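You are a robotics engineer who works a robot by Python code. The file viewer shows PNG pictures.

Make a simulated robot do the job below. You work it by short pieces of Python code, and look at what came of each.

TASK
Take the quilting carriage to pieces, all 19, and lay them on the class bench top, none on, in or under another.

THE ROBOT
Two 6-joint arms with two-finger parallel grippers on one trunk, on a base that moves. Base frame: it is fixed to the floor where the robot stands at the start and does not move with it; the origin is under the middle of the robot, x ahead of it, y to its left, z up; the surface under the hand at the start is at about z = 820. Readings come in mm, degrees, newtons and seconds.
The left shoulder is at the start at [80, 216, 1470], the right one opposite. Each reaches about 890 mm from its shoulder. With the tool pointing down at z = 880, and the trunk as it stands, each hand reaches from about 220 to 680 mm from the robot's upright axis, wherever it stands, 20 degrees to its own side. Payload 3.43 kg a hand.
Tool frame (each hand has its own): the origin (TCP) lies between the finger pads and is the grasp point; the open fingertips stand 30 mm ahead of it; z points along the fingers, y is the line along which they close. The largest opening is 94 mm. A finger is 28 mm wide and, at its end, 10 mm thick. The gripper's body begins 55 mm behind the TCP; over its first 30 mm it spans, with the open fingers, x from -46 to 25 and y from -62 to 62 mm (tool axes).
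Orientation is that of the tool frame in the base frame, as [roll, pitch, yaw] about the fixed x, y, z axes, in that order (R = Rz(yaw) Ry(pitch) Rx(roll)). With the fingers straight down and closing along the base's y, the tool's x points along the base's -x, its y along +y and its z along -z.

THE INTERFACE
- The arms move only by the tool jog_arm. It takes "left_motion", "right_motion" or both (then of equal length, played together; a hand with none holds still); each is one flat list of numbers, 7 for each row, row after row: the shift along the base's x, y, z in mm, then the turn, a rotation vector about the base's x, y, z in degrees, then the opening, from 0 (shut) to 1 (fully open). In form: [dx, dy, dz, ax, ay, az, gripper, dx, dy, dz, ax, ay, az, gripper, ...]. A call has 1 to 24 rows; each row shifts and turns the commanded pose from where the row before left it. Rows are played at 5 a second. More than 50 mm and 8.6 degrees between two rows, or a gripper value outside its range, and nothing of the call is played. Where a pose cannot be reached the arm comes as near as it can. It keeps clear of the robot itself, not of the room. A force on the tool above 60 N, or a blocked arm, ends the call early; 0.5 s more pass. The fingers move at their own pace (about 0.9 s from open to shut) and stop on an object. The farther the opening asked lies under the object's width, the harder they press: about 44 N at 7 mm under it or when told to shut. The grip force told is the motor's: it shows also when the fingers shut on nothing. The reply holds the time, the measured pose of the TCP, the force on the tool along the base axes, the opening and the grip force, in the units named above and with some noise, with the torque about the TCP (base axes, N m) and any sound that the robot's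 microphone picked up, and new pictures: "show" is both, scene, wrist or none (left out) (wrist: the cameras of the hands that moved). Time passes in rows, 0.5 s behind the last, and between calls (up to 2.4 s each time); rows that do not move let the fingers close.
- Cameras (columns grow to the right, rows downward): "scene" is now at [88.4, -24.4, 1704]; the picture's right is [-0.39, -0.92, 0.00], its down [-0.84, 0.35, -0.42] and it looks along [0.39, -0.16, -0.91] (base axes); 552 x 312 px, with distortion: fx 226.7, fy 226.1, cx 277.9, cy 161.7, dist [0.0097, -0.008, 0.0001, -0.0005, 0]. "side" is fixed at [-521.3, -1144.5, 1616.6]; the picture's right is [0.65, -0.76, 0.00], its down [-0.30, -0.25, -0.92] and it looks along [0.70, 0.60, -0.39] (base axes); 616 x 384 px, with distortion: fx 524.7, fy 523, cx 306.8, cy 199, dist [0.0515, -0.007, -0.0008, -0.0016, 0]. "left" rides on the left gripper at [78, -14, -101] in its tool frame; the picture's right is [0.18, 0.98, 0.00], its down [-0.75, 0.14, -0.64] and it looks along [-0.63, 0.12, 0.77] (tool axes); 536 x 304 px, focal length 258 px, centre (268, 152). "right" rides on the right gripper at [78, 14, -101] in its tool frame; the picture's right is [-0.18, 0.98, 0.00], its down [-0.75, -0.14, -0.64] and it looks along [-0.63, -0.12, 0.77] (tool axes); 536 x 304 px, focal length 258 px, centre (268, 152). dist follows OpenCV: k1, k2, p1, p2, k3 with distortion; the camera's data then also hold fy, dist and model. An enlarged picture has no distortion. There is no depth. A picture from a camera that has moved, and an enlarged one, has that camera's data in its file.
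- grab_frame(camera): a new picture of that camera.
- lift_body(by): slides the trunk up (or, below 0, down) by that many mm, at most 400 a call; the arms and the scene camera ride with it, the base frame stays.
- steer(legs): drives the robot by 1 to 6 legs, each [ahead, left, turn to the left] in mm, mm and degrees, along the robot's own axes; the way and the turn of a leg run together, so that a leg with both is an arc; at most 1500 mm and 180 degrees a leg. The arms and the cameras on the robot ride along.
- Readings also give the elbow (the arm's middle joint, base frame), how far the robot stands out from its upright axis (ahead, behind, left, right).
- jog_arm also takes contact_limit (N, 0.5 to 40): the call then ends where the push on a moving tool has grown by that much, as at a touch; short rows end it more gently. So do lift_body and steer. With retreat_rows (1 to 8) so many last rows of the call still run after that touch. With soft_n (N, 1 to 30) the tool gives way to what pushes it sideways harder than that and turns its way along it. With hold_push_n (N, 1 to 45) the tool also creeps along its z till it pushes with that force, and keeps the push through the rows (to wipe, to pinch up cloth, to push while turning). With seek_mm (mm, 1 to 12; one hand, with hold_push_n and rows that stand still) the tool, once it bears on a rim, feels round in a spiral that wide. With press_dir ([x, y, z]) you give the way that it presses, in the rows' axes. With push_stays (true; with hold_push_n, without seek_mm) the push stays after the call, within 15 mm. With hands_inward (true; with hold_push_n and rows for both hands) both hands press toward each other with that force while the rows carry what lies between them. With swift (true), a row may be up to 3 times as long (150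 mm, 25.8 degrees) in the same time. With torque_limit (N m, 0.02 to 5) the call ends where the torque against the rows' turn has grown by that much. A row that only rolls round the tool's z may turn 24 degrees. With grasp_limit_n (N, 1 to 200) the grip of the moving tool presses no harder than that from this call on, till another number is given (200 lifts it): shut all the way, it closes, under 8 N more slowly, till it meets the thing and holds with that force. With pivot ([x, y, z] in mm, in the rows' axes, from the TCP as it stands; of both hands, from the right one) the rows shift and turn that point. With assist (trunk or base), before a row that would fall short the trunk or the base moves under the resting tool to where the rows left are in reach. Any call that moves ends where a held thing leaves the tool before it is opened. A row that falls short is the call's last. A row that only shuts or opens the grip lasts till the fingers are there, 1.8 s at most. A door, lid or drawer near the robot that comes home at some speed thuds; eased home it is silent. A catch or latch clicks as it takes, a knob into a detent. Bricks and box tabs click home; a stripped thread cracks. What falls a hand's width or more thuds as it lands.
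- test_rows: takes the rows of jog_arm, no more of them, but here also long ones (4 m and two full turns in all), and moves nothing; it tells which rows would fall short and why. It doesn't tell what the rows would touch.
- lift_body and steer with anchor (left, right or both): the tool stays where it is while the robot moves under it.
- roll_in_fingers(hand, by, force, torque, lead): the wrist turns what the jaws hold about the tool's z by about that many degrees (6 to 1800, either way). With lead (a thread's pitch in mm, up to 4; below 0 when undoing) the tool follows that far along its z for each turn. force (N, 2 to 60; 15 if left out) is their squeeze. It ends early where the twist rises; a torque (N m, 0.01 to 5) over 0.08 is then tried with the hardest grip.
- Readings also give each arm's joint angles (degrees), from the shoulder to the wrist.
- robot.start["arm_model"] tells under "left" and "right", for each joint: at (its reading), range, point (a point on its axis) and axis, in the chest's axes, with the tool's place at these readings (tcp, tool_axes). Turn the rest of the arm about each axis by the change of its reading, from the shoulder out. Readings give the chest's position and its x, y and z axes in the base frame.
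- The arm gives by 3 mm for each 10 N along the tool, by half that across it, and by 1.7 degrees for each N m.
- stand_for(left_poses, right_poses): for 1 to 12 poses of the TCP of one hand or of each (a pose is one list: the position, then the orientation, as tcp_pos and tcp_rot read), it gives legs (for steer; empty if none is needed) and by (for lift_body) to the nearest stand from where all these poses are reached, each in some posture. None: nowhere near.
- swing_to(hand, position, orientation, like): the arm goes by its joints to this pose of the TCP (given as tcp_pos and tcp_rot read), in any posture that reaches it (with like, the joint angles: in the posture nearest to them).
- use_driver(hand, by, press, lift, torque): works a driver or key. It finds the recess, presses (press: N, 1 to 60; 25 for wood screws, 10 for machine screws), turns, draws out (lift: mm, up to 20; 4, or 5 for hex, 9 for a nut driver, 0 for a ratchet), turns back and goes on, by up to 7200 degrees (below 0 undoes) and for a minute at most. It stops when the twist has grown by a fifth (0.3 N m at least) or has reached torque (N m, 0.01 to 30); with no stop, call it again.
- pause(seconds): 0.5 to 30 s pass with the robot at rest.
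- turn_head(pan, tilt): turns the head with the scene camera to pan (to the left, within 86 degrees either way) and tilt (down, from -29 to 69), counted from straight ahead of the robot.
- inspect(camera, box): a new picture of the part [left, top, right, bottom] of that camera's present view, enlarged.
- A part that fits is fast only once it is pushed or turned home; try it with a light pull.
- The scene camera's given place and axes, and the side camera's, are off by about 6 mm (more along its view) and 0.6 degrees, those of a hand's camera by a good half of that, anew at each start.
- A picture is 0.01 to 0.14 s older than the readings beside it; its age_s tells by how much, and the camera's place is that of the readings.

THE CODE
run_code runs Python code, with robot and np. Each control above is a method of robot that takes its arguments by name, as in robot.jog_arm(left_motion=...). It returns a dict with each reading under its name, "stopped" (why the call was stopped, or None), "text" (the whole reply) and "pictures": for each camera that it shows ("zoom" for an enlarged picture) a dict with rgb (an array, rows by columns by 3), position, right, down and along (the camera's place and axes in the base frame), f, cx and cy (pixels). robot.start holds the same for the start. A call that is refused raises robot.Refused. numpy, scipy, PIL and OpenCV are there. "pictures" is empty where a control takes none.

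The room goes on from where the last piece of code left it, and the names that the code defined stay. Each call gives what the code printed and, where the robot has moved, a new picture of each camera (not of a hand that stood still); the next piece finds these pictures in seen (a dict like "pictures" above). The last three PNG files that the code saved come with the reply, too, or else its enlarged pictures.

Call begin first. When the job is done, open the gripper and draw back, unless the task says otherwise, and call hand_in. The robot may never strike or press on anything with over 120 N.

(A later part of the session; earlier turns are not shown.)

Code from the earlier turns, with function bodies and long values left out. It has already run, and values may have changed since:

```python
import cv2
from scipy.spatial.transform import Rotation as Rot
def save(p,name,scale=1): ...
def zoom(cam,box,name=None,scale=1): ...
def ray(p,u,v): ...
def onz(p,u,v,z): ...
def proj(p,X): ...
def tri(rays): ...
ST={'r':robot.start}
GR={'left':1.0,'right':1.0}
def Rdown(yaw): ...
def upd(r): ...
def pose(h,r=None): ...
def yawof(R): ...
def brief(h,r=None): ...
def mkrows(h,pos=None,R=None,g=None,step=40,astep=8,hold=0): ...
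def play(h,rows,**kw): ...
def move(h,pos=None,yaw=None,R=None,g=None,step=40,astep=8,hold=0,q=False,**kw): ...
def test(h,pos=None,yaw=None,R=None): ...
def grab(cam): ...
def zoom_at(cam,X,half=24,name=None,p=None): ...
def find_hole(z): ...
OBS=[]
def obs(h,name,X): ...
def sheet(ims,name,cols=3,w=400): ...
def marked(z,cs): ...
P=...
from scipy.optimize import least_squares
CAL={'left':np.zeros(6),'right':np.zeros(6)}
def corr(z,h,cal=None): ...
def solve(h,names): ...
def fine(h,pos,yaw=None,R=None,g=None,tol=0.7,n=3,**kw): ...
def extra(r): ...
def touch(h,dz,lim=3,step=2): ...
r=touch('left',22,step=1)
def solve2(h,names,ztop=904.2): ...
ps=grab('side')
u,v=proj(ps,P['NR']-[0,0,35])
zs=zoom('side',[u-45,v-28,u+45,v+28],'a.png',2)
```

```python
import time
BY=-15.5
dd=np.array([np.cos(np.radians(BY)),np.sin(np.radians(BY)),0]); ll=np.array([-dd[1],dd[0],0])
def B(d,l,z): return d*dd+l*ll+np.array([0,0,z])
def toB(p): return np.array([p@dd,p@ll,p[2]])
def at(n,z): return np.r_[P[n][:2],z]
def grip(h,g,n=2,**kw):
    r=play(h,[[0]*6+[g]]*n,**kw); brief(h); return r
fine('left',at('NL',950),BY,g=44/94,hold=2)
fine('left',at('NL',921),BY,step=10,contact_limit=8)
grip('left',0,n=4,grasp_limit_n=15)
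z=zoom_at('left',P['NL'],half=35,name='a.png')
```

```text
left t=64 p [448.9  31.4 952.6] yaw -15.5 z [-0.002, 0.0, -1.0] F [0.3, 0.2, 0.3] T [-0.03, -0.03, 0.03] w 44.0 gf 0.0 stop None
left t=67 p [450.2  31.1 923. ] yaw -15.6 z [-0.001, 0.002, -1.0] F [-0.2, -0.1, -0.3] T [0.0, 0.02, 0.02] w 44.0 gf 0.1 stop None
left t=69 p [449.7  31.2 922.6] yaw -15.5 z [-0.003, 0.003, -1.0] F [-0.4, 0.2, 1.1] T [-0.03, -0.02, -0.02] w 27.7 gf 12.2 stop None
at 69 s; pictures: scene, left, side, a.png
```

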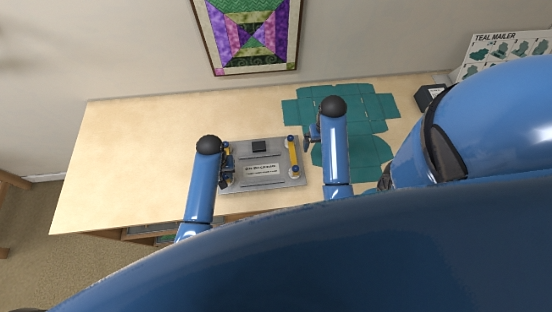

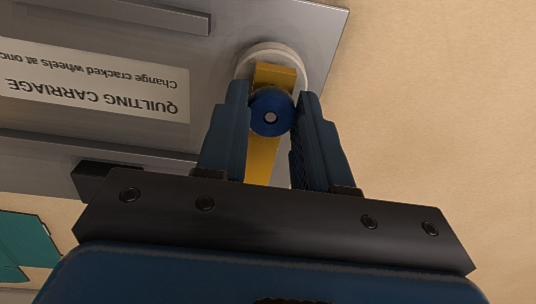

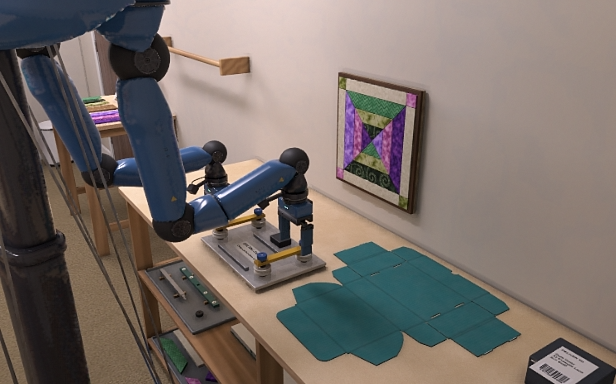

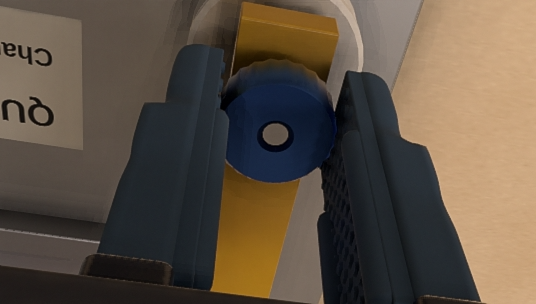

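```python
grip('left',44/94,n=2)
play('left',[[0,0,25,0,0,0,44/94]])
def avg(h,n=4):
    ps=[]
    for i in range(n):
        r=upd(robot.pause(seconds=0.5)); ps.append(pose(h)[0])
    return np.array(ps)
print(pose('left')[0]); print(avg('left'))
for d in [(-1,0,0),(-1,0,0),(-1,0,0),(1,0,0),(1,0,0),(0,1,0),(0,1,0),(0,-1,0),(0,0,-1),(0,0,-1),(0,0,1),(0,0,0),(0,0,0)]:
    play('left',[list(d)+[0,0,0,44/94]]); p=pose('left')[0]
    print(d,p,avg('left',2).mean(0))
```

```text
left t=70 p [449.8  31.2 922.3] yaw -15.5 z [-0.003, 0.003, -1.0] F [0.1, 0.9, 0.6] T [0.02, 0.01, -0.01] w 43.4 gf 0.1 stop None
[449.5  32.7 947.6]
[[449.9  32.7 947.1]
 [450.   32.7 947.1]
 [449.9  32.7 947.1]
 [449.9  32.7 947.1]]
(-1, 0, 0) [447.9  30.8 946.9] [447.9  30.8 947. ]
(-1, 0, 0) [446.5  30.7 946.5] [446.5  30.7 946.5]
(-1, 0, 0) [447.1  31.2 947. ] [447.2  31.2 947. ]
(1, 0, 0) [447.2  31.2 947. ] [447.2  31.2 947. ]
(1, 0, 0) [447.2  30.  947. ] [447.15  30.1  946.95]
(0, 1, 0) [448.6  32.7 946.4] [448.55  32.6  946.55]
(0, 1, 0) [446.5  33.1 946.8] [446.6  33.  946.8]
(0, -1, 0) [446.9  32.4 946.1] [446.95  32.3  946.1 ]
(0, 0, -1) [447.8  31.7 945.4] [447.8  31.7 945.4]
(0, 0, -1) [448.3  31.6 942.6] [448.3  31.3 942.7]
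(0, 0, 1) [448.   32.9 945.4] [448.1  32.9 945.4]
(0, 0, 0) [448.   32.9 945.4] [448.   32.9 945.4]
(0, 0, 0) [448.   32.9 945.4] [448.   32.9 945.4]
at 92 s; pictures: scene, left, side
```

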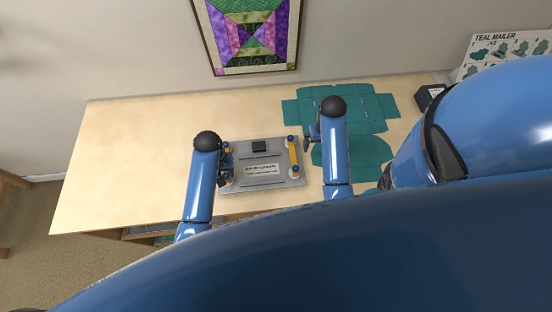

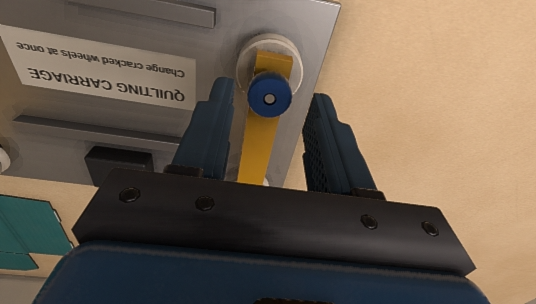

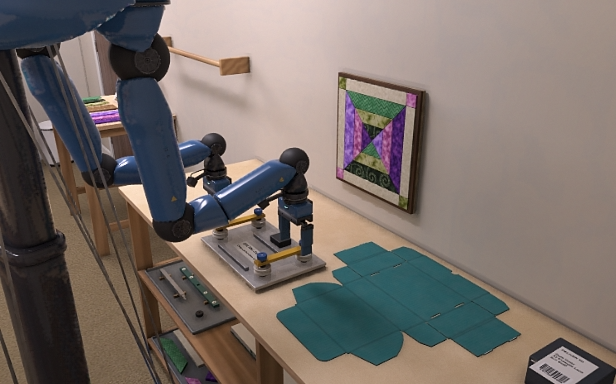

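```python
CMD={h:list(pose(h)) for h in ('left','right')}
def sync(h): CMD[h]=list(pose(h))
def mkrows(h,pos=None,R=None,g=None,step=40,astep=8,hold=0):
    p0,R0=CMD[h]
    d=np.zeros(3) if pos is None else np.array(pos,float)-p0
    rv=np.zeros(3) if R is None else Rot.from_matrix(R@R0.T).as_rotvec(degrees=True)
    n=int(max(1,np.ceil(np.linalg.norm(d)/step),np.ceil(np.linalg.norm(rv)/astep)))
    g=GR[h] if g is None else g
    return [list(d/n)+list(rv/n)+[g] for i in range(n)]+[[0]*6+[g]]*hold
def play(h,rows,k=0.3,**kw):
    for i in range(0,len(rows),24):
        ch=rows[i:i+24]
        r=upd(robot.jog_arm(**{h+'_motion':[float(x) for row in ch for x in row]},**kw))
        GR[h]=ch[-1][6]
        p,R=CMD[h]; moved=False
        for row in ch:
            p=p+np.array(row[:3]); R=Rot.from_rotvec(row[3:6],degrees=True).as_matrix()@R
            moved|=bool(np.abs(row[:6]).max()>1e-6)
        pm,Rm=pose(h)
        if r['stopped'] or np.linalg.norm(pm-p)>6 or 'soft_n' in kw or 'hold_push_n' in kw:
            if not r['stopped']: print('   resync; off by',pm-p)
            sync(h)
        elif moved:
            CMD[h]=[p+k*(pm-p),Rot.from_rotvec(k*Rot.from_matrix(Rm@R.T).as_rotvec()).as_matrix()@R]
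        extra(r)
        if r['stopped']: break
    return r
def brief(h,r=None):
    r=r or ST['r']; p,R=pose(h,r)
    print(h,'t=%.0f'%r['time'],'p',p,'yaw %.1f'%yawof(R),'tilt %.1f'%np.degrees(np.arccos(min(1,-R[2,2]))),'F',r[h+'_ft_force'],'T',r[h+'_wrist_torque'],'w',r[h+'_grip_width'],'gf',r[h+'_finger_force'],'STOP' if r['stopped'] else '')
def fine(h,pos,yaw=None,R=None,g=None,tol=0.9,n=4,**kw):
    if yaw is not None: R=Rdown(yaw)
    pos=np.array(pos,float)
    r=move(h,pos,R=R,g=g,q=True,**kw)
    for i in range(n):
        if r['stopped']: break
        p,Rn=pose(h)
        e=p-pos; e[2]*=0.7
        if np.linalg.norm(e)<tol: break
        r=move(h,pos,R=R,q=True)
    brief(h); return r
fine('left',at('NL',946),BY)
fine('left',at('NL',921),BY,step=10,contact_limit=8)
grip('left',0,n=4,grasp_limit_n=200)
r=play('left',[[0,0,0,0,0,3,0]]*10,torque_limit=0.6); brief('left')
r=play('left',[[0,0,0,0,0,6,0]]*5,torque_limit=0.6); brief('left')
```

```text
left t=94 p [447.7  31.7 945.9] yaw -15.9 tilt 0.1 F [-0.6, -0.3, 0.3] T [0.02, 0.0, -0.02] w 43.4 gf 0.1 
left t=96 p [447.9  32.2 919.9] yaw -15.3 tilt 0.1 F [-0.4, -0.5, 0.0] T [0.0, -0.01, -0.03] w 43.4 gf 0.0 
left t=98 p [448.1  32.1 919.5] yaw -15.3 tilt 0.1 F [-0.4, -0.4, -0.2] T [0.0, 0.01, -0.02] w 27.1 gf 44.3 
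left t=101 p [448.6  31.6 920.2] yaw 14.2 tilt 0.1 F [1.1, -3.5, 0.5] T [-0.01, 0.0, -0.17] w 26.9 gf 44.2 
left t=102 p [448.8  31.2 920.3] yaw 44.5 tilt 0.1 F [0.4, -3.2, 1.0] T [0.02, -0.03, -0.01] w 26.9 gf 44.3
at 102 s; pictures: scene, left, side
```

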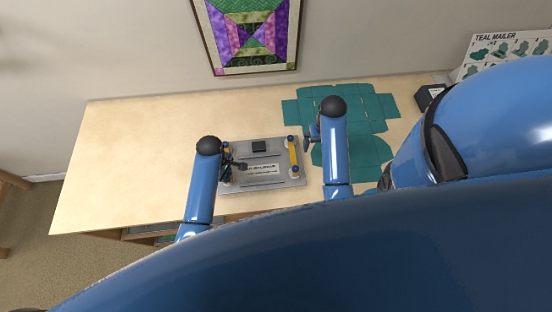

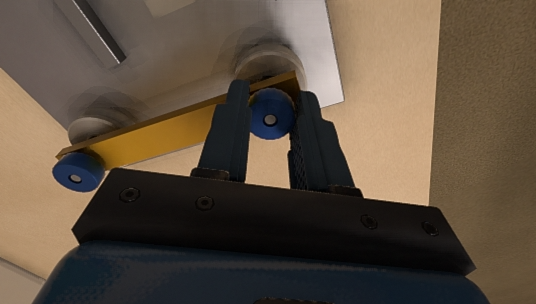

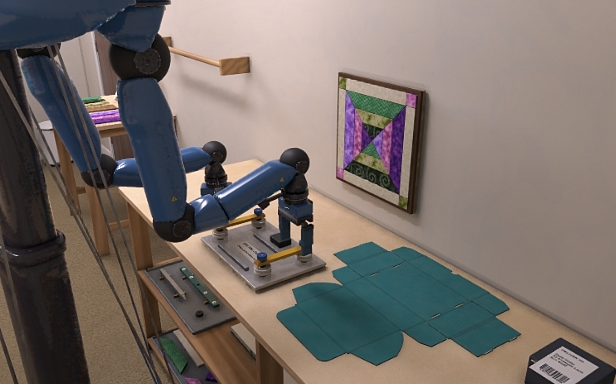

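```python
def roll(h,by,lead=-1.0,force=15,**kw):
    r=upd(robot.roll_in_fingers(hand=h,by=by,force=force,lead=lead,**kw)); sync(h)
    GR[h]=r[h+'_grip_width']/94
    extra(r); brief(h); return r
r=roll('left',-720)
print(r['text'])
z=zoom_at('left',P['NL'],half=30,name='a.png')
```

```text
>> fingers rolled: -720.0 | strokes: 5
left t=159 p [449.9  31.2 923.5] yaw 45.2 tilt 0.6 F [0.3, 0.2, 0.2] T [-0.03, 0.0, 0.02] w 42.6 gf 0.1 
time: 159.4
left_tcp_pos: [449.9, 31.2, 923.5]
left_tcp_rot: [179.7, -0.5, -134.8]
left_ft_force: [0.3, 0.2, 0.2]
left_mean force: [-0.23, 0.03, 0.42]
left_wrist_torque: [-0.03, 0.0, 0.02]
left_grip_width: 42.6
left_finger_force: 0.1
left_joint angles: [-26.2, 9.2, 0.0, 89.2, 0.4, -98.9, 71.5]
left_elbow: [164.4, 175.8, 1115.8]
right_tcp_pos: [399.9, -330.7, 987.1]
right_tcp_rot: [-179.8, 0.2, 163.8]
right_ft_force: [-0.6, 0.1, -0.3]
right_mean force: [0.0, 0.19, 0.16]
right_wrist_torque: [0.04, 0.01, -0.03]
right_grip_width: 94.0
right_finger_force: 0.1
right_joint angles: [19.8, -0.9, 0.0, 112.9, -0.1, -111.8, -3.6]
right_elbow: [111.4, -224.2, 1107.5]
trunk travel left (down, up): [-801.0, 39.0]
robot x, y, heading: [0.1, 1.3, -0.0]
stands out: [503.0, 332.0, 309.0, 395.0]
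chest position: [-1.0, 0.4, 1468.9]
chest axes: [[1.0, 0.0, -0.0002], [0.0, 1.0, 0.0001], [0.0002, -0.0001, 1.0]]
head pan, tilt: [-22.7, 65.2]
fingers rolled: -720.0
strokes: 5
at 159 s; pictures: scene, left, side, a.png
```

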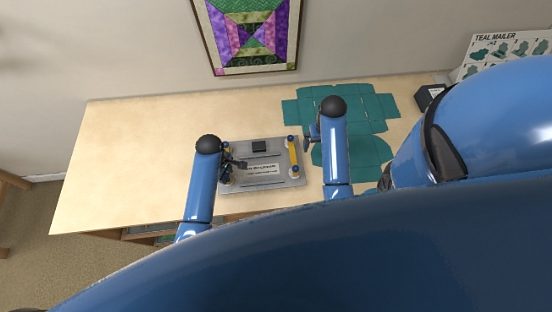

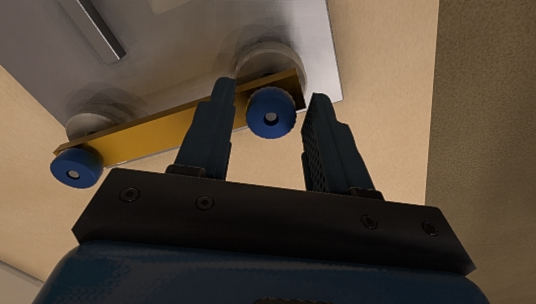

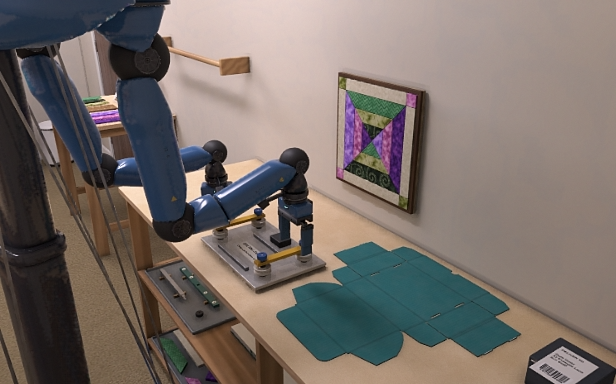

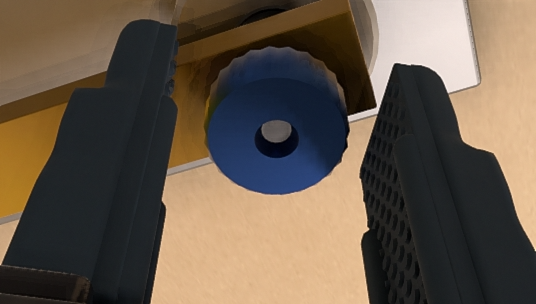

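```python
def height_on_axis(q,u,v,n):
    o,d=ray(q,u,v); t=((P[n][:2]-o[:2])@d[:2])/(d[:2]@d[:2]); X=o+t*d
    return X[2],np.linalg.norm(X[:2]-P[n][:2])
q=corr(z,'left')
print(height_on_axis(q,276.5,139,'NL'),height_on_axis(q,276,131,'NL'))
t0=time.time()
r=roll('left',-1440)
print(time.time()-t0)
z=zoom_at('left',P['NL']+[0,0,5],half=30,name='a.png')
ps=grab('side'); u,v=proj(ps,P['NL']-[0,0,25]); zs=zoom('side',[u-45,v-28,u+45,v+28],'b.png',1.5)
```

```text
(np.float64(905.6204644441046), np.float64(0.4857493629178424)) (np.float64(902.636163405331), np.float64(0.42196944505224326))
   >> fingers rolled: -800.0 | strokes: 5 | stopped: it has come off its thread and is still held
left t=217 p [451.2  32.1 928.9] yaw 125.4 tilt 0.5 F [0.1, 0.5, 0.3] T [0.0, 0.02, 0.01] w 27.6 gf 12.4 STOP
140.1061086654663
at 217 s; pictures: scene, left, side, a.png, b.png
```

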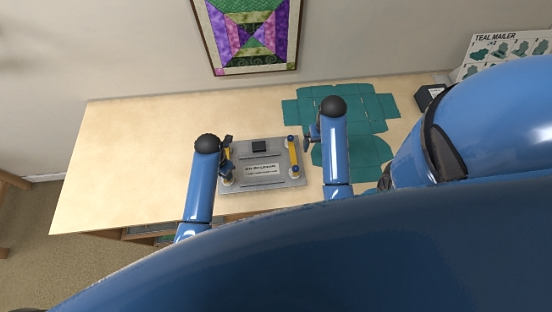

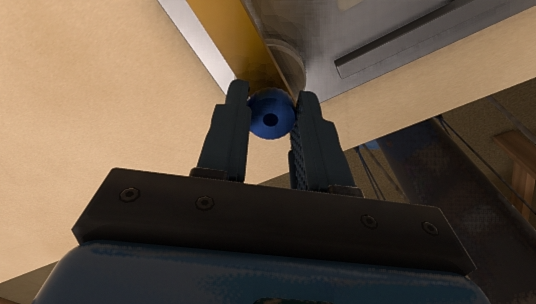

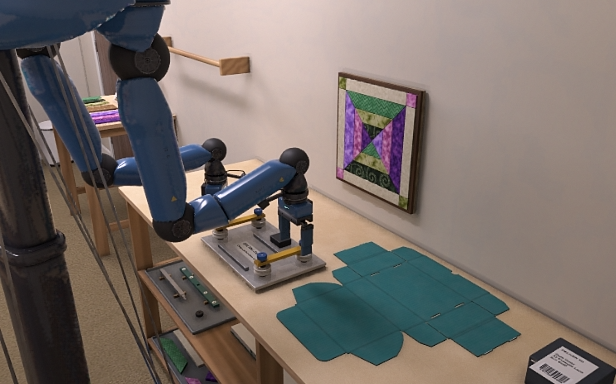

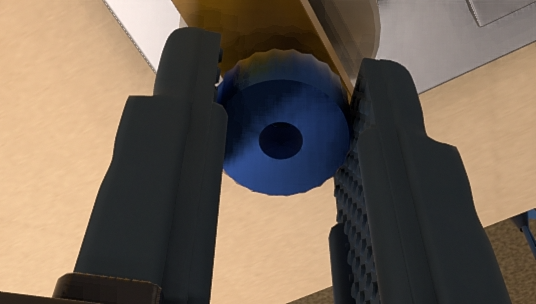

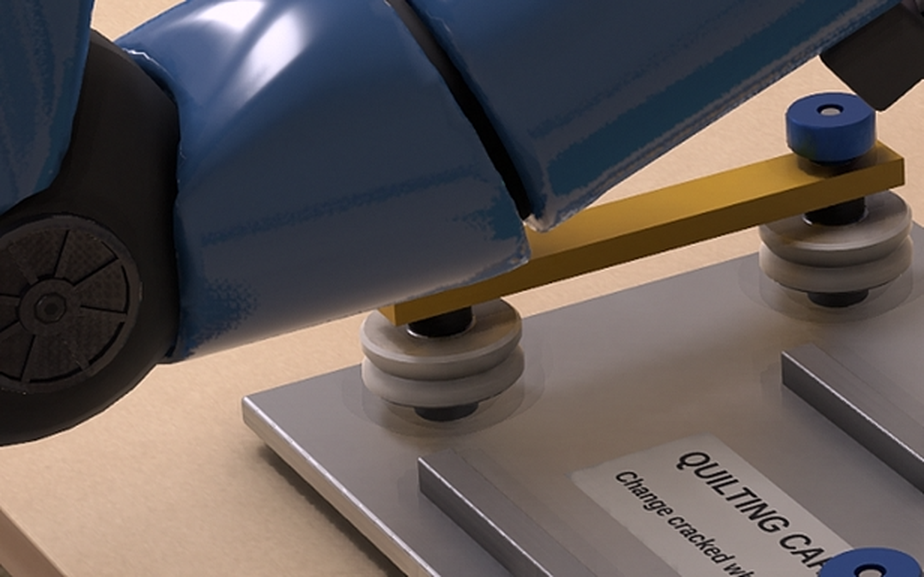

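```python
sync('right')
move('right',[330,-520,985],-16)
GR['left']=0
r=play('left',[[0,0,2.5,0,0,0,0]]*10,contact_limit=6,grasp_limit_n=20); brief('left')
if not r['stopped']:
    r=play('left',[[0,0,10,0,0,0,0]]*2,contact_limit=6); brief('left')
ps=grab('side'); u,v=proj(ps,P['NL']-[0,0,0]); zs=zoom('side',[u-55,v-35,u+55,v+35],'b.png',1.5)
```

```text
right t=218 p [ 333.  -519.3  984.1] yaw -16.2 tilt 0.3 F [0.3, -0.4, 0.3] T [-0.03, 0.0, 0.0] w 94.0 gf 0.1 
left t=221 p [448.6  32.2 954.9] yaw 125.4 tilt 0.7 F [0.3, 0.0, -0.5] T [0.01, 0.0, 0.02] w 27.2 gf 23.6 
left t=222 p [448.6  32.  975.6] yaw 125.4 tilt 0.7 F [0.4, 1.2, -0.4] T [-0.02, 0.0, 0.01] w 27.2 gf 23.2
at 222 s; pictures: scene, right, left, side, b.png
```

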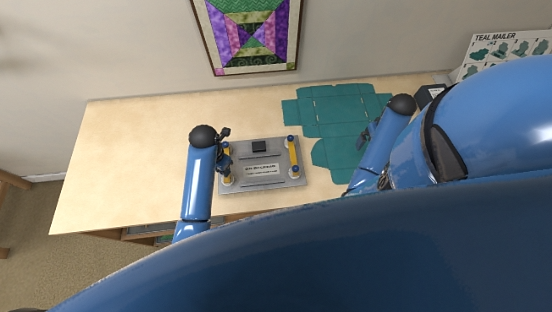

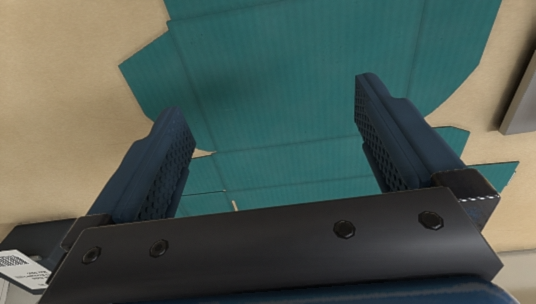

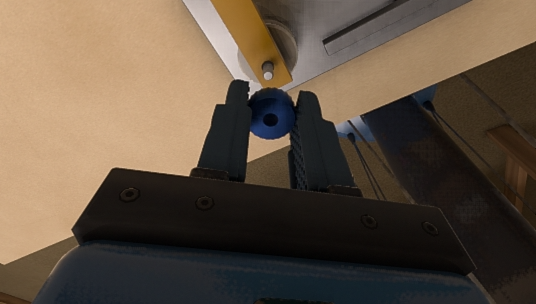

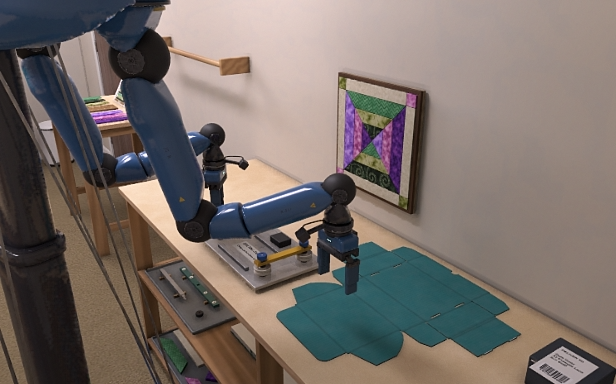

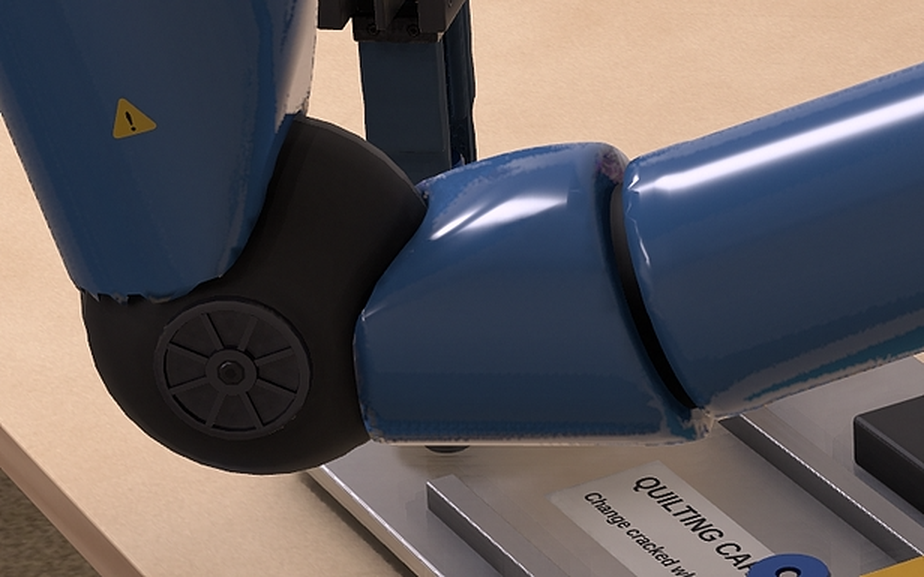

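```python
move('right',[590,-330,1090],-16)
sc=grab('scene')
for uv in [(50,233),(110,227),(170,221),(87,101),(218,140),(219,194)]:
    print(uv,toB(onz(sc,*uv,820)))
move('left',B(423,230,975),BY,step=30)
move('left',B(425,480,930),BY,step=30)
r=upd(robot.lift_body(by=-50)); sync('left'); sync('right'); brief('left'); brief('right')
for d,l in [(425,630),(470,570),(510,505),(380,630)]:
    test('left',B(d,l,850),BY)
test('left',at('NL',965),BY)
test('left',at('FL',868),BY)
pl=corr(grab('left'),'left'); save(pl,'a.png',2)
```

```text
resync; off by [-155.9 -115.6  -65.9]
   >> right hand out of reach, approached as far as the arm can: row 4 (row 4: joint 5 at its end (1 is at the shoulder); short by 19.0 mm and 0.0 degrees)
right t=223 p [ 434.1 -445.6 1024.1] yaw -16.3 tilt 0.2 F [-0.1, 0.1, -0.2] T [-0.01, 0.03, -0.02] w 94.0 gf 0.0 
(50, 233) [312.28 831.35 820.  ]
(110, 227) [306.83 611.76 820.  ]
(170, 221) [300.82 389.08 820.  ]
(87, 101) [939.61 831.95 820.  ]
(218, 140) [637.89 201.8  820.  ]
(219, 194) [384.61 201.82 820.  ]
left t=227 p [469.6 109.6 974.7] yaw -15.5 tilt 0.3 F [0.1, -0.6, -0.3] T [0.01, 0.01, -0.02] w 27.2 gf 23.6 
left t=230 p [537.1 349.1 929. ] yaw -15.3 tilt 0.1 F [-0.5, 0.0, -1.0] T [0.0, 0.02, 0.04] w 27.2 gf 23.1 
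left t=231 p [537.3 348.  879.9] yaw -15.3 tilt 0.1 F [-0.2, -0.1, 0.3] T [0.02, 0.0, -0.03] w 27.2 gf 23.3 
right t=231 p [ 433.6 -446.2  973.8] yaw -16.2 tilt 0.2 F [0.1, 0.1, -0.4] T [-0.03, 0.0, -0.02] w 94.0 gf 0.0 
every row is in reach
every row is in reach
every row is in reach
every row is in reach
every row is in reach
every row is in reach
at 231 s; pictures: scene, right, left, side, a.png
```

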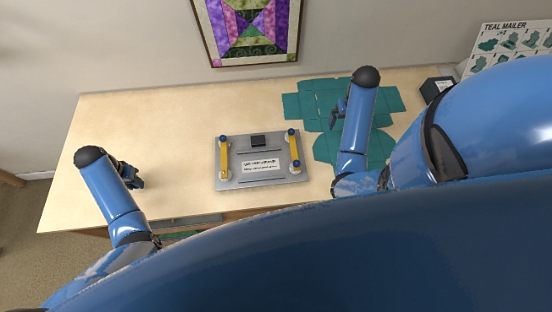

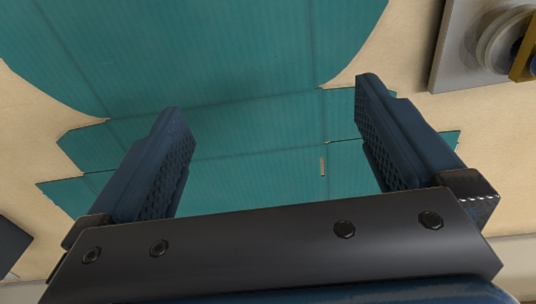

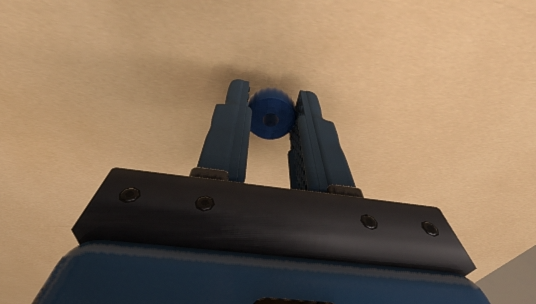

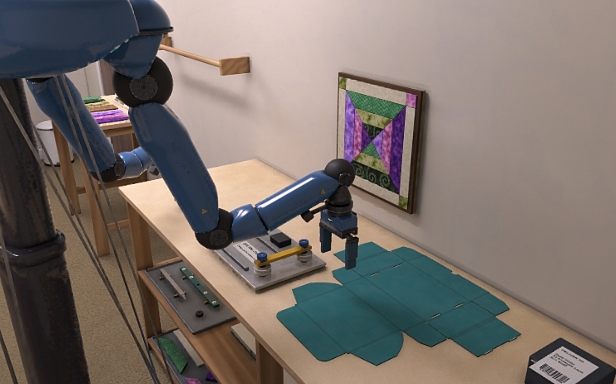

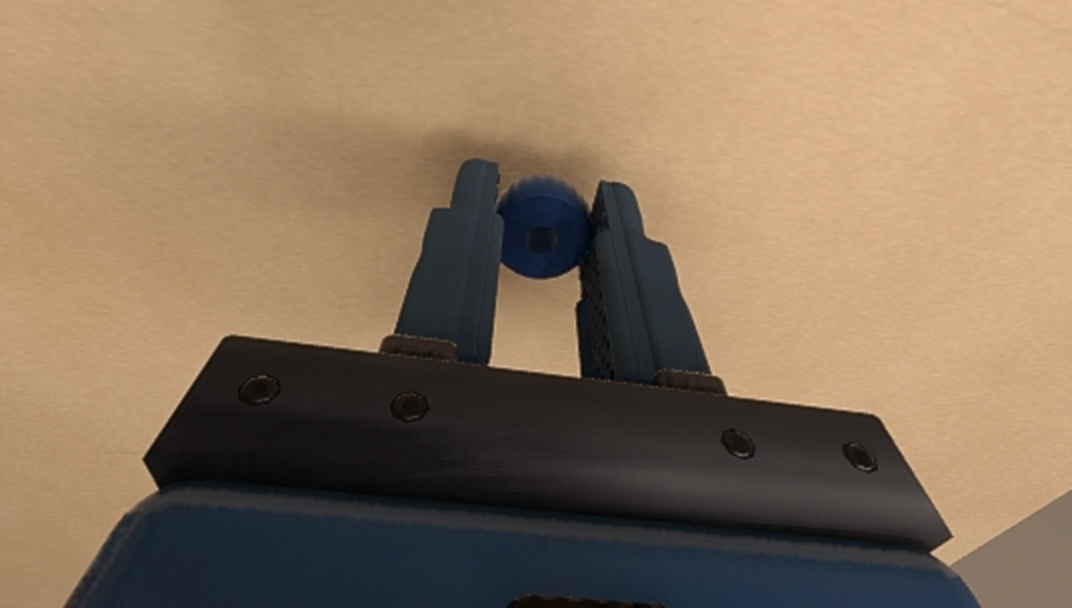

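```python
PLACED={}
def touch(h,dz,lim=3,step=1.5):
    n=int(np.ceil(dz/step))
    r=play(h,[[0,0,-dz/n,0,0,0,GR[h]]]*n,contact_limit=lim)
    brief(h); return r
def place(h,name,d,l,zc,yaw=BY,margin=12,up=900,ztravel=None):
    if ztravel: move(h,B(d,l,ztravel),yaw,step=30,q=True)
    w=ST['r'][h+'_grip_width']
    r=move(h,B(d,l,zc+12),yaw,step=20)
    if r['stopped']: return r
    r=touch(h,22,lim=3,step=1.2)
    if not r['stopped']:
        print('NO TOUCH'); return r
    z0=pose(h)[0][2]
    if abs(z0-zc)>5:
        print('touch at unexpected height',z0); return r
    PLACED[name]=pose(h)[0].copy()
    r=grip(h,min(1,(w+margin)/94),n=4)
    play(h,[[0,0,8,0,0,0,GR[h]]]*3)
    p=CMD[h][0].copy(); p[2]=up
    return move(h,p)
move('right',[570,-380,980],-16)
place('left','nut1',425,630,854.5,ztravel=885)
z=zoom_at('left',B(425,630,830),half=35,name='a.png')
```

```text
right t=232 p [ 570.4 -378.1  980.7] yaw -15.8 tilt 0.1 F [-0.4, -0.6, -0.1] T [0.0, 0.01, 0.0] w 94.0 gf 0.1 
left t=235 p [577.3 493.6 868.3] yaw -15.9 tilt 0.1 F [-0.3, 0.5, -0.5] T [0.01, -0.01, 0.03] w 27.2 gf 23.5 
   >> stopped in row 14 (left hand): the force on the tool changed by as much as was asked; the commanded pose now lies on the row's line, as far along as the tool got
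left t=238 p [577.7 494.7 850.9] yaw -15.9 tilt 0.2 F [0.0, -0.8, 0.5] T [-0.01, 0.02, 0.02] w 27.2 gf 23.2 STOP
left t=239 p [577.9 494.7 850.5] yaw -15.9 tilt 0.2 F [-0.3, 0.4, -0.2] T [0.01, 0.02, 0.0] w 39.4 gf 0.1 
left t=241 p [577.9 493.6 901.8] yaw -15.9 tilt 0.2 F [-0.3, 0.2, 0.7] T [0.0, 0.03, -0.03] w 39.4 gf 0.0
at 241 s; pictures: scene, right, left, side, a.png
```

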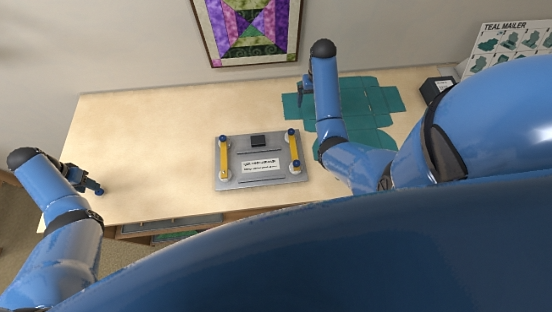

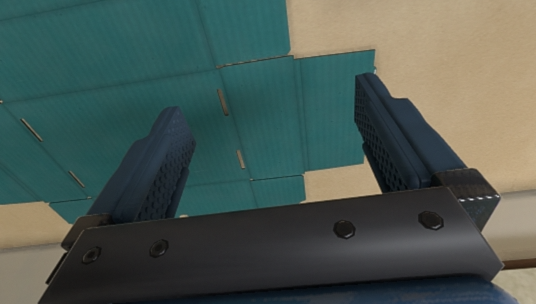

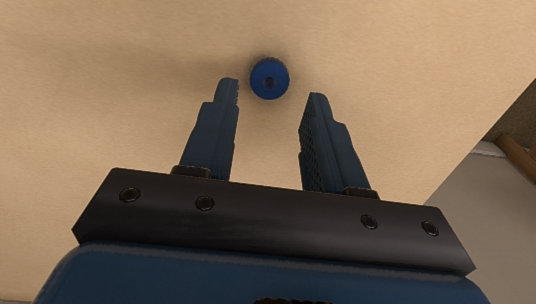

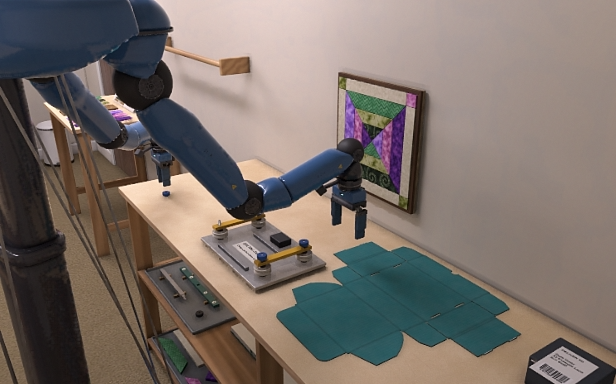

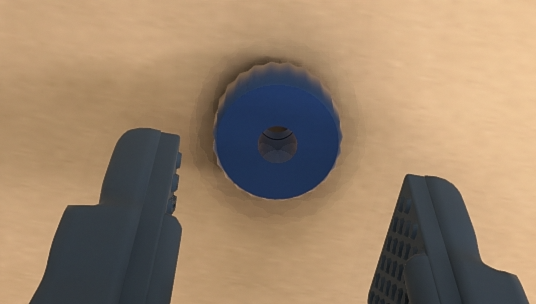

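```python
ps=grab('side'); zs=zoom('side',[166-40,193-25,166+40,193+25],'b.png',1.5)
move('left',B(430,400,965),BY,g=44/94,q=True)
fine('left',at('NL',960),BY)
zn=zoom_at('left',P['NL']-[0,0,10],half=28,name='a.png')
qn=corr(zn,'left'); print(proj(qn,at('NL',902.6)),proj(qn,at('NL',886)))
fine('left',at('FL',955),BY)
def locate_nut(h,n,ztop=904.2):
    z=zoom_at(h,at(n,ztop),half=26); c=find_hole(z)
    X=onz(corr(z,h),*c,ztop); print(n,'seen at',X,'was',P[n]); return X,z
X,z=locate_nut('left','FL'); save(z,'c.png')
```

```text
left t=247 p [446.6  31.2 960.9] yaw -15.3 tilt 0.0 F [0.2, 0.3, 0.0] T [0.0, -0.01, -0.01] w 44.2 gf 0.1 
[275.84 155.82] [275.75 115.22]
left t=249 p [583.1  -4.9 955. ] yaw -15.8 tilt 0.1 F [-0.4, -0.1, 0.0] T [0.02, -0.01, -0.01] w 44.2 gf 0.0 
FL seen at [583.19  -4.43 904.2 ] was [582.84  -4.56 904.2 ]
at 249 s; pictures: scene, left, side, b.png, a.png, c.png
```

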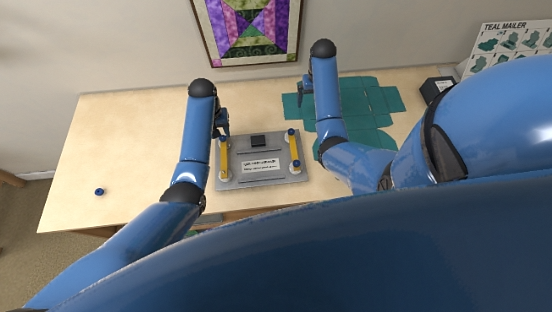

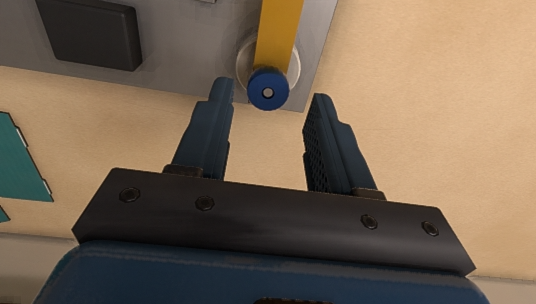

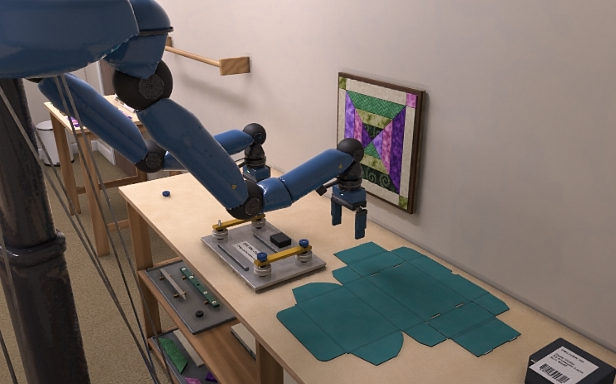

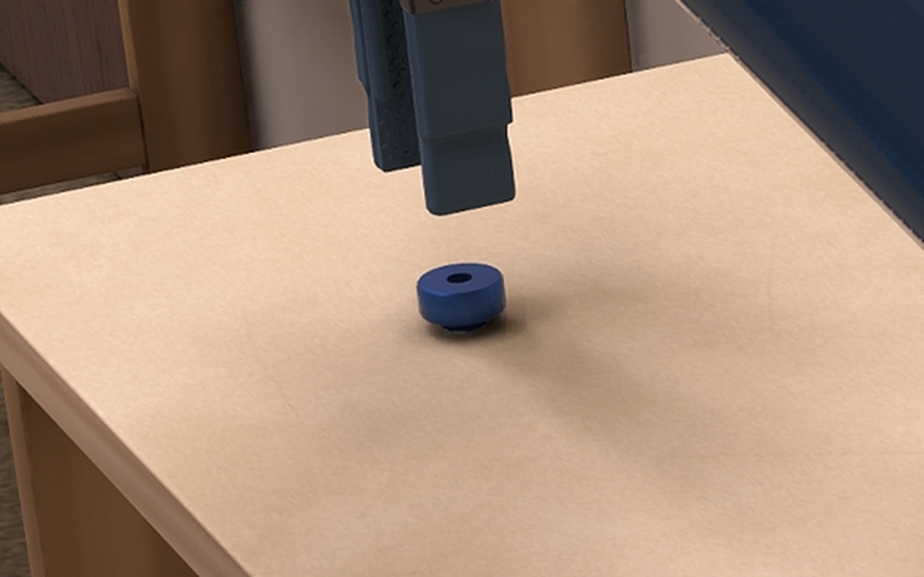

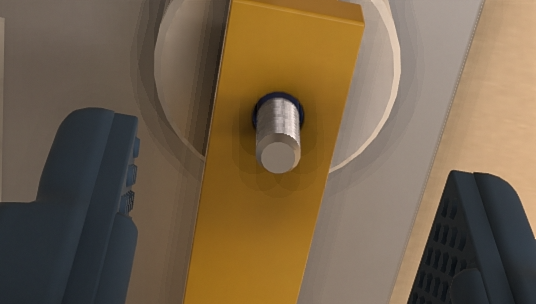

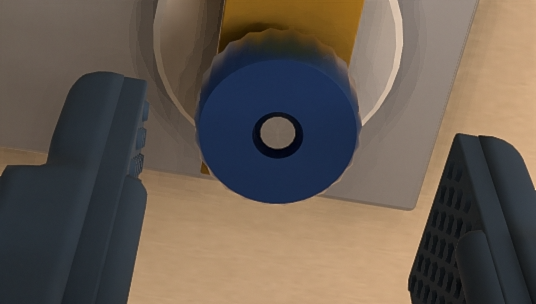

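```python
def loosen(h,n,yaw=BY):
    fine(h,at(n,946),yaw,g=44/94)
    r=fine(h,at(n,921),yaw,step=10,contact_limit=8)
    if r['stopped']: return False
    r=grip(h,0,n=4,grasp_limit_n=200)
    if not 25<r[h+'_grip_width']<30: return False
    r=play(h,[[0,0,0,0,0,3,0]]*10,torque_limit=0.7); brief(h)
    if r['stopped']: return False
    r=play(h,[[0,0,0,0,0,6,0]]*5,torque_limit=0.7); brief(h)
    return not r['stopped']
if loosen('left','FL'):
    r=roll('left',-1800,lead=-1.25)
z=zoom_at('left',P['FL']+[0,0,5],half=30,name='a.png')
```

```text
left t=250 p [583.5  -4.3 945.8] yaw -15.2 tilt 0.1 F [0.2, 0.0, 0.1] T [0.01, -0.01, 0.02] w 44.2 gf 0.0 
left t=252 p [583.1  -4.2 920.6] yaw -15.3 tilt 0.1 F [0.0, 0.2, -0.4] T [-0.01, -0.01, 0.03] w 44.2 gf 0.1 
left t=254 p [583.3  -5.3 920.8] yaw -15.4 tilt 0.1 F [1.8, -1.6, 1.7] T [-0.01, 0.05, -0.06] w 27.5 gf 44.5 
left t=256 p [582.   -6.9 920.3] yaw 14.1 tilt 0.2 F [-2.2, -2.9, 0.9] T [0.02, -0.05, -0.18] w 27.1 gf 44.2 
left t=258 p [583.7  -7.5 921.7] yaw 44.6 tilt 0.1 F [-0.3, -5.7, 0.3] T [0.01, 0.07, 0.01] w 27.1 gf 44.3 
   >> fingers rolled: -980.0 | strokes: 6
left t=329 p [584.8  -5.7 925. ] yaw 125.4 tilt 0.6 F [-0.1, -0.9, -0.3] T [0.0, -0.01, 0.0] w 42.3 gf 0.1
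at 329 s; pictures: scene, left, side, a.png
```

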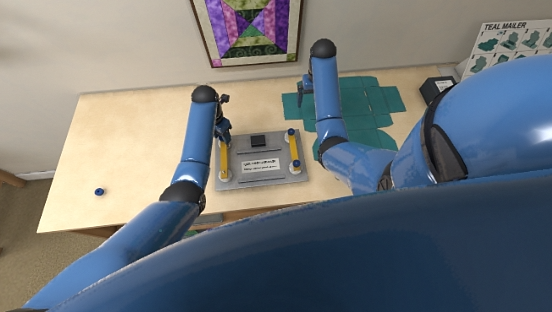

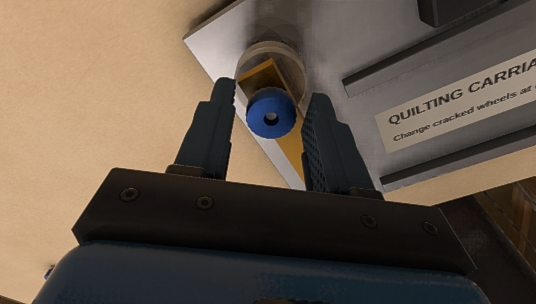

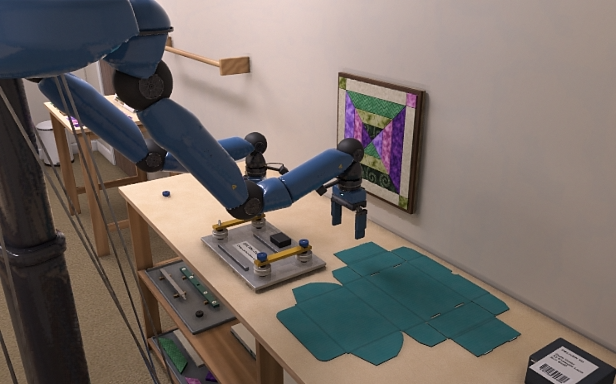

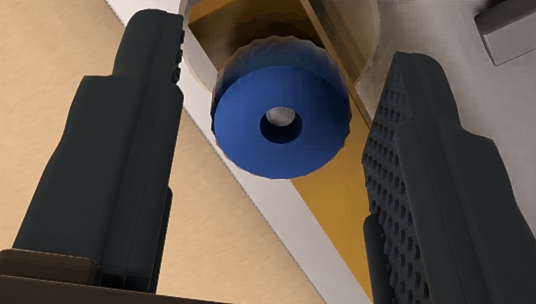

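```python
fine('left',at('FL',924.5),45,g=42/94)
r=roll('left',-1200,lead=-1.25)
z=zoom_at('left',P['FL']+[0,0,5],half=30,name='a.png')
```

```text
left t=332 p [583.1  -5.3 925. ] yaw 45.0 tilt 0.2 F [-0.3, 0.2, -0.2] T [0.02, 0.0, 0.01] w 42.3 gf 0.1 
   >> fingers rolled: -440.0 | strokes: 3 | stopped: it has come off its thread and is still held
left t=362 p [584.2  -6.2 930.3] yaw 125.2 tilt 0.4 F [-0.6, -0.1, 0.0] T [0.01, 0.0, 0.02] w 27.7 gf 12.5 STOP
at 362 s; pictures: scene, left, side, a.png
```

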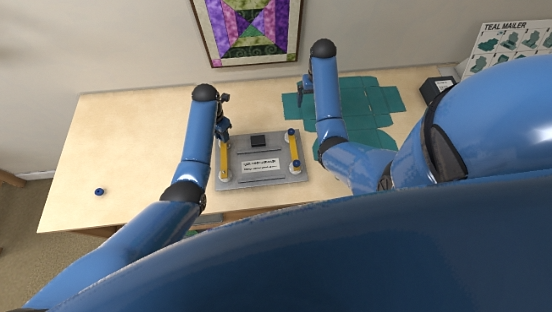

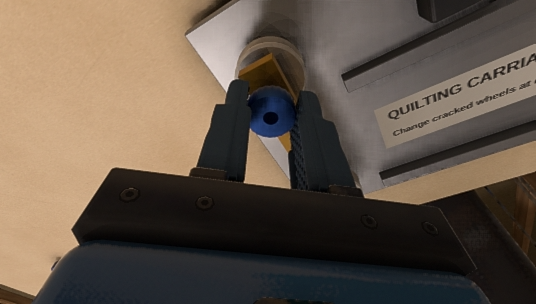

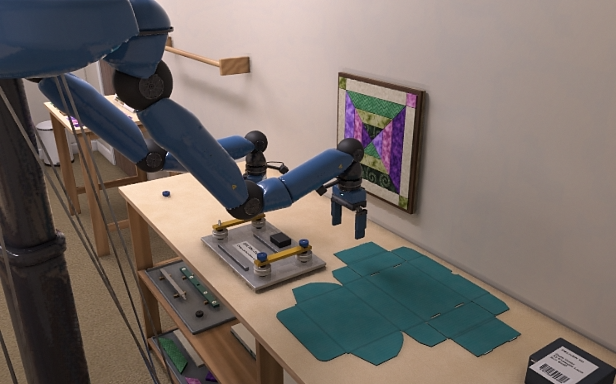

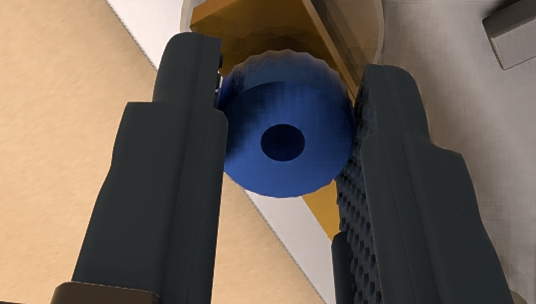

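```python
def lift_nut(h):
    GR[h]=0
    r=play(h,[[0,0,2.5,0,0,0,0]]*10,contact_limit=6,grasp_limit_n=20); brief(h)
    if r['stopped']: return False
    r=play(h,[[0,0,7,0,0,0,0]]*2,contact_limit=6); brief(h)
    return (not r['stopped']) and r[h+'_grip_width']>24
if lift_nut('left'):
    z=zoom_at('left',P['FL']+[0,0,20],half=45,name='b.png')
    move('left',B(500,300,965),50,step=30)
    move('left',B(400,560,920),BY,step=30)
    place('left','nut2',380,630,853,ztravel=900)
    z=zoom_at('left',B(400,630,830),half=50,name='a.png')
```

```text
left t=365 p [583.1  -5.4 955.6] yaw 125.2 tilt 0.5 F [0.4, -0.1, -0.8] T [0.03, 0.01, 0.0] w 27.2 gf 16.6 
left t=366 p [584.9  -6.3 969.5] yaw 125.2 tilt 0.5 F [-0.4, 0.3, 0.0] T [0.01, -0.01, 0.0] w 27.2 gf 17.2 
left t=368 p [561.8 156.3 967.6] yaw 49.9 tilt 0.4 F [0.0, 0.5, -0.1] T [0.01, 0.0, 0.0] w 27.2 gf 17.4 
left t=371 p [535.5 432.4 920.3] yaw -15.2 tilt 0.3 F [-0.3, 0.4, -0.4] T [0.01, 0.02, 0.04] w 27.2 gf 17.2 
left t=373 p [534.8 506.4 863.8] yaw -15.7 tilt 0.2 F [-0.6, 0.1, -0.7] T [0.03, 0.0, -0.01] w 27.2 gf 17.3 
   >> stopped in row 11 (left hand): the force on the tool changed by as much as was asked; the commanded pose now lies on the row's line, as far along as the tool got
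left t=376 p [534.6 506.1 854. ] yaw -15.7 tilt 0.2 F [1.1, -0.5, 1.2] T [-0.02, -0.01, -0.02] w 27.2 gf 16.9 STOP
left t=377 p [534.6 506.1 854.1] yaw -15.9 tilt 0.1 F [0.6, -0.1, 0.8] T [0.0, 0.0, -0.01] w 39.6 gf 0.1 
left t=378 p [534.2 505.6 899.5] yaw -15.9 tilt 0.1 F [0.2, -0.9, -0.5] T [0.01, -0.02, 0.03] w 39.6 gf 0.2
at 378 s; pictures: scene, left, side, b.png, a.png
```

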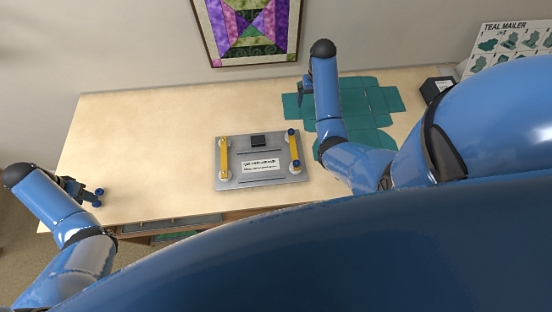

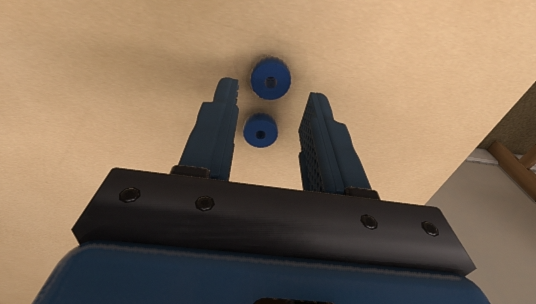

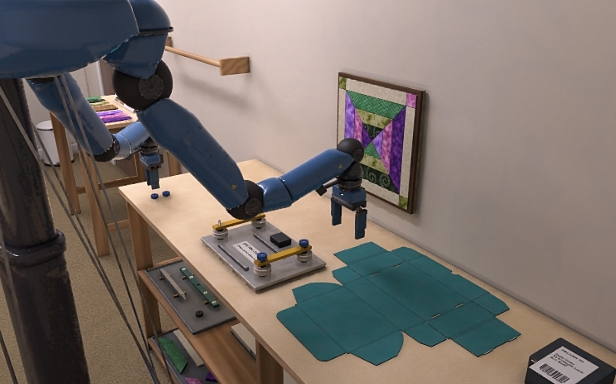

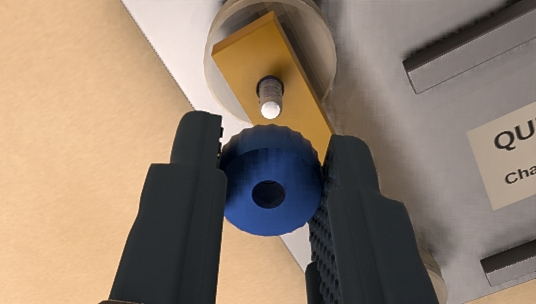

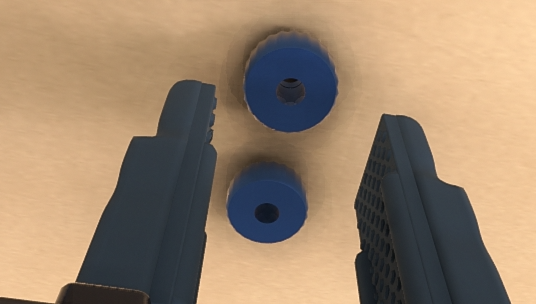

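```python
def overlay(z,h,circles,name=None):
    q=corr(z,h); im=np.ascontiguousarray(z['rgb'].copy())
    for X,r in circles:
        for a in np.linspace(0,2*np.pi,16,endpoint=False):
            u,v=proj(q,np.array(X)+[r*np.cos(a),r*np.sin(a),0])
            cv2.circle(im,(int(round(u)),int(round(v))),1,(255,0,0),-1)
    if name: save(im,name)
    return im
ims=[]
move('left',B(430,400,960),BY,g=44/94,q=True)
for n in ('NL','FL'):
    move('left',at(n,955),BY,hold=1)
    z=zoom_at('left',at(n,890),half=28)
    ims.append(overlay(z,'left',[(at(n,902.6),3.3),(at(n,886),5),(at(n,865),25)]))
sheet(ims,'a.png',cols=2,w=536)
M=(P['NL']+P['FL'])/2
print(np.degrees(np.arctan2(*(P['FL']-P['NL'])[[1,0]])))
fine('left',np.r_[M[:2],945],BY)
```

```text
left t=382 p [448.4  29.8 956.9] yaw -15.6 tilt 0.3 F [-0.3, -0.5, 0.1] T [-0.01, 0.01, -0.01] w 44.8 gf 0.0 
left t=384 p [582.2  -3.6 955.1] yaw -15.7 tilt 0.3 F [-0.1, -0.6, 0.6] T [0.02, -0.03, 0.01] w 44.8 gf 0.0 
-15.357812309205036
left t=386 p [516.4  14.1 944.6] yaw -15.7 tilt 0.2 F [0.2, -0.3, -0.1] T [-0.01, 0.01, 0.0] w 44.8 gf 0.1
at 387 s; pictures: scene, left, side, a.png
```

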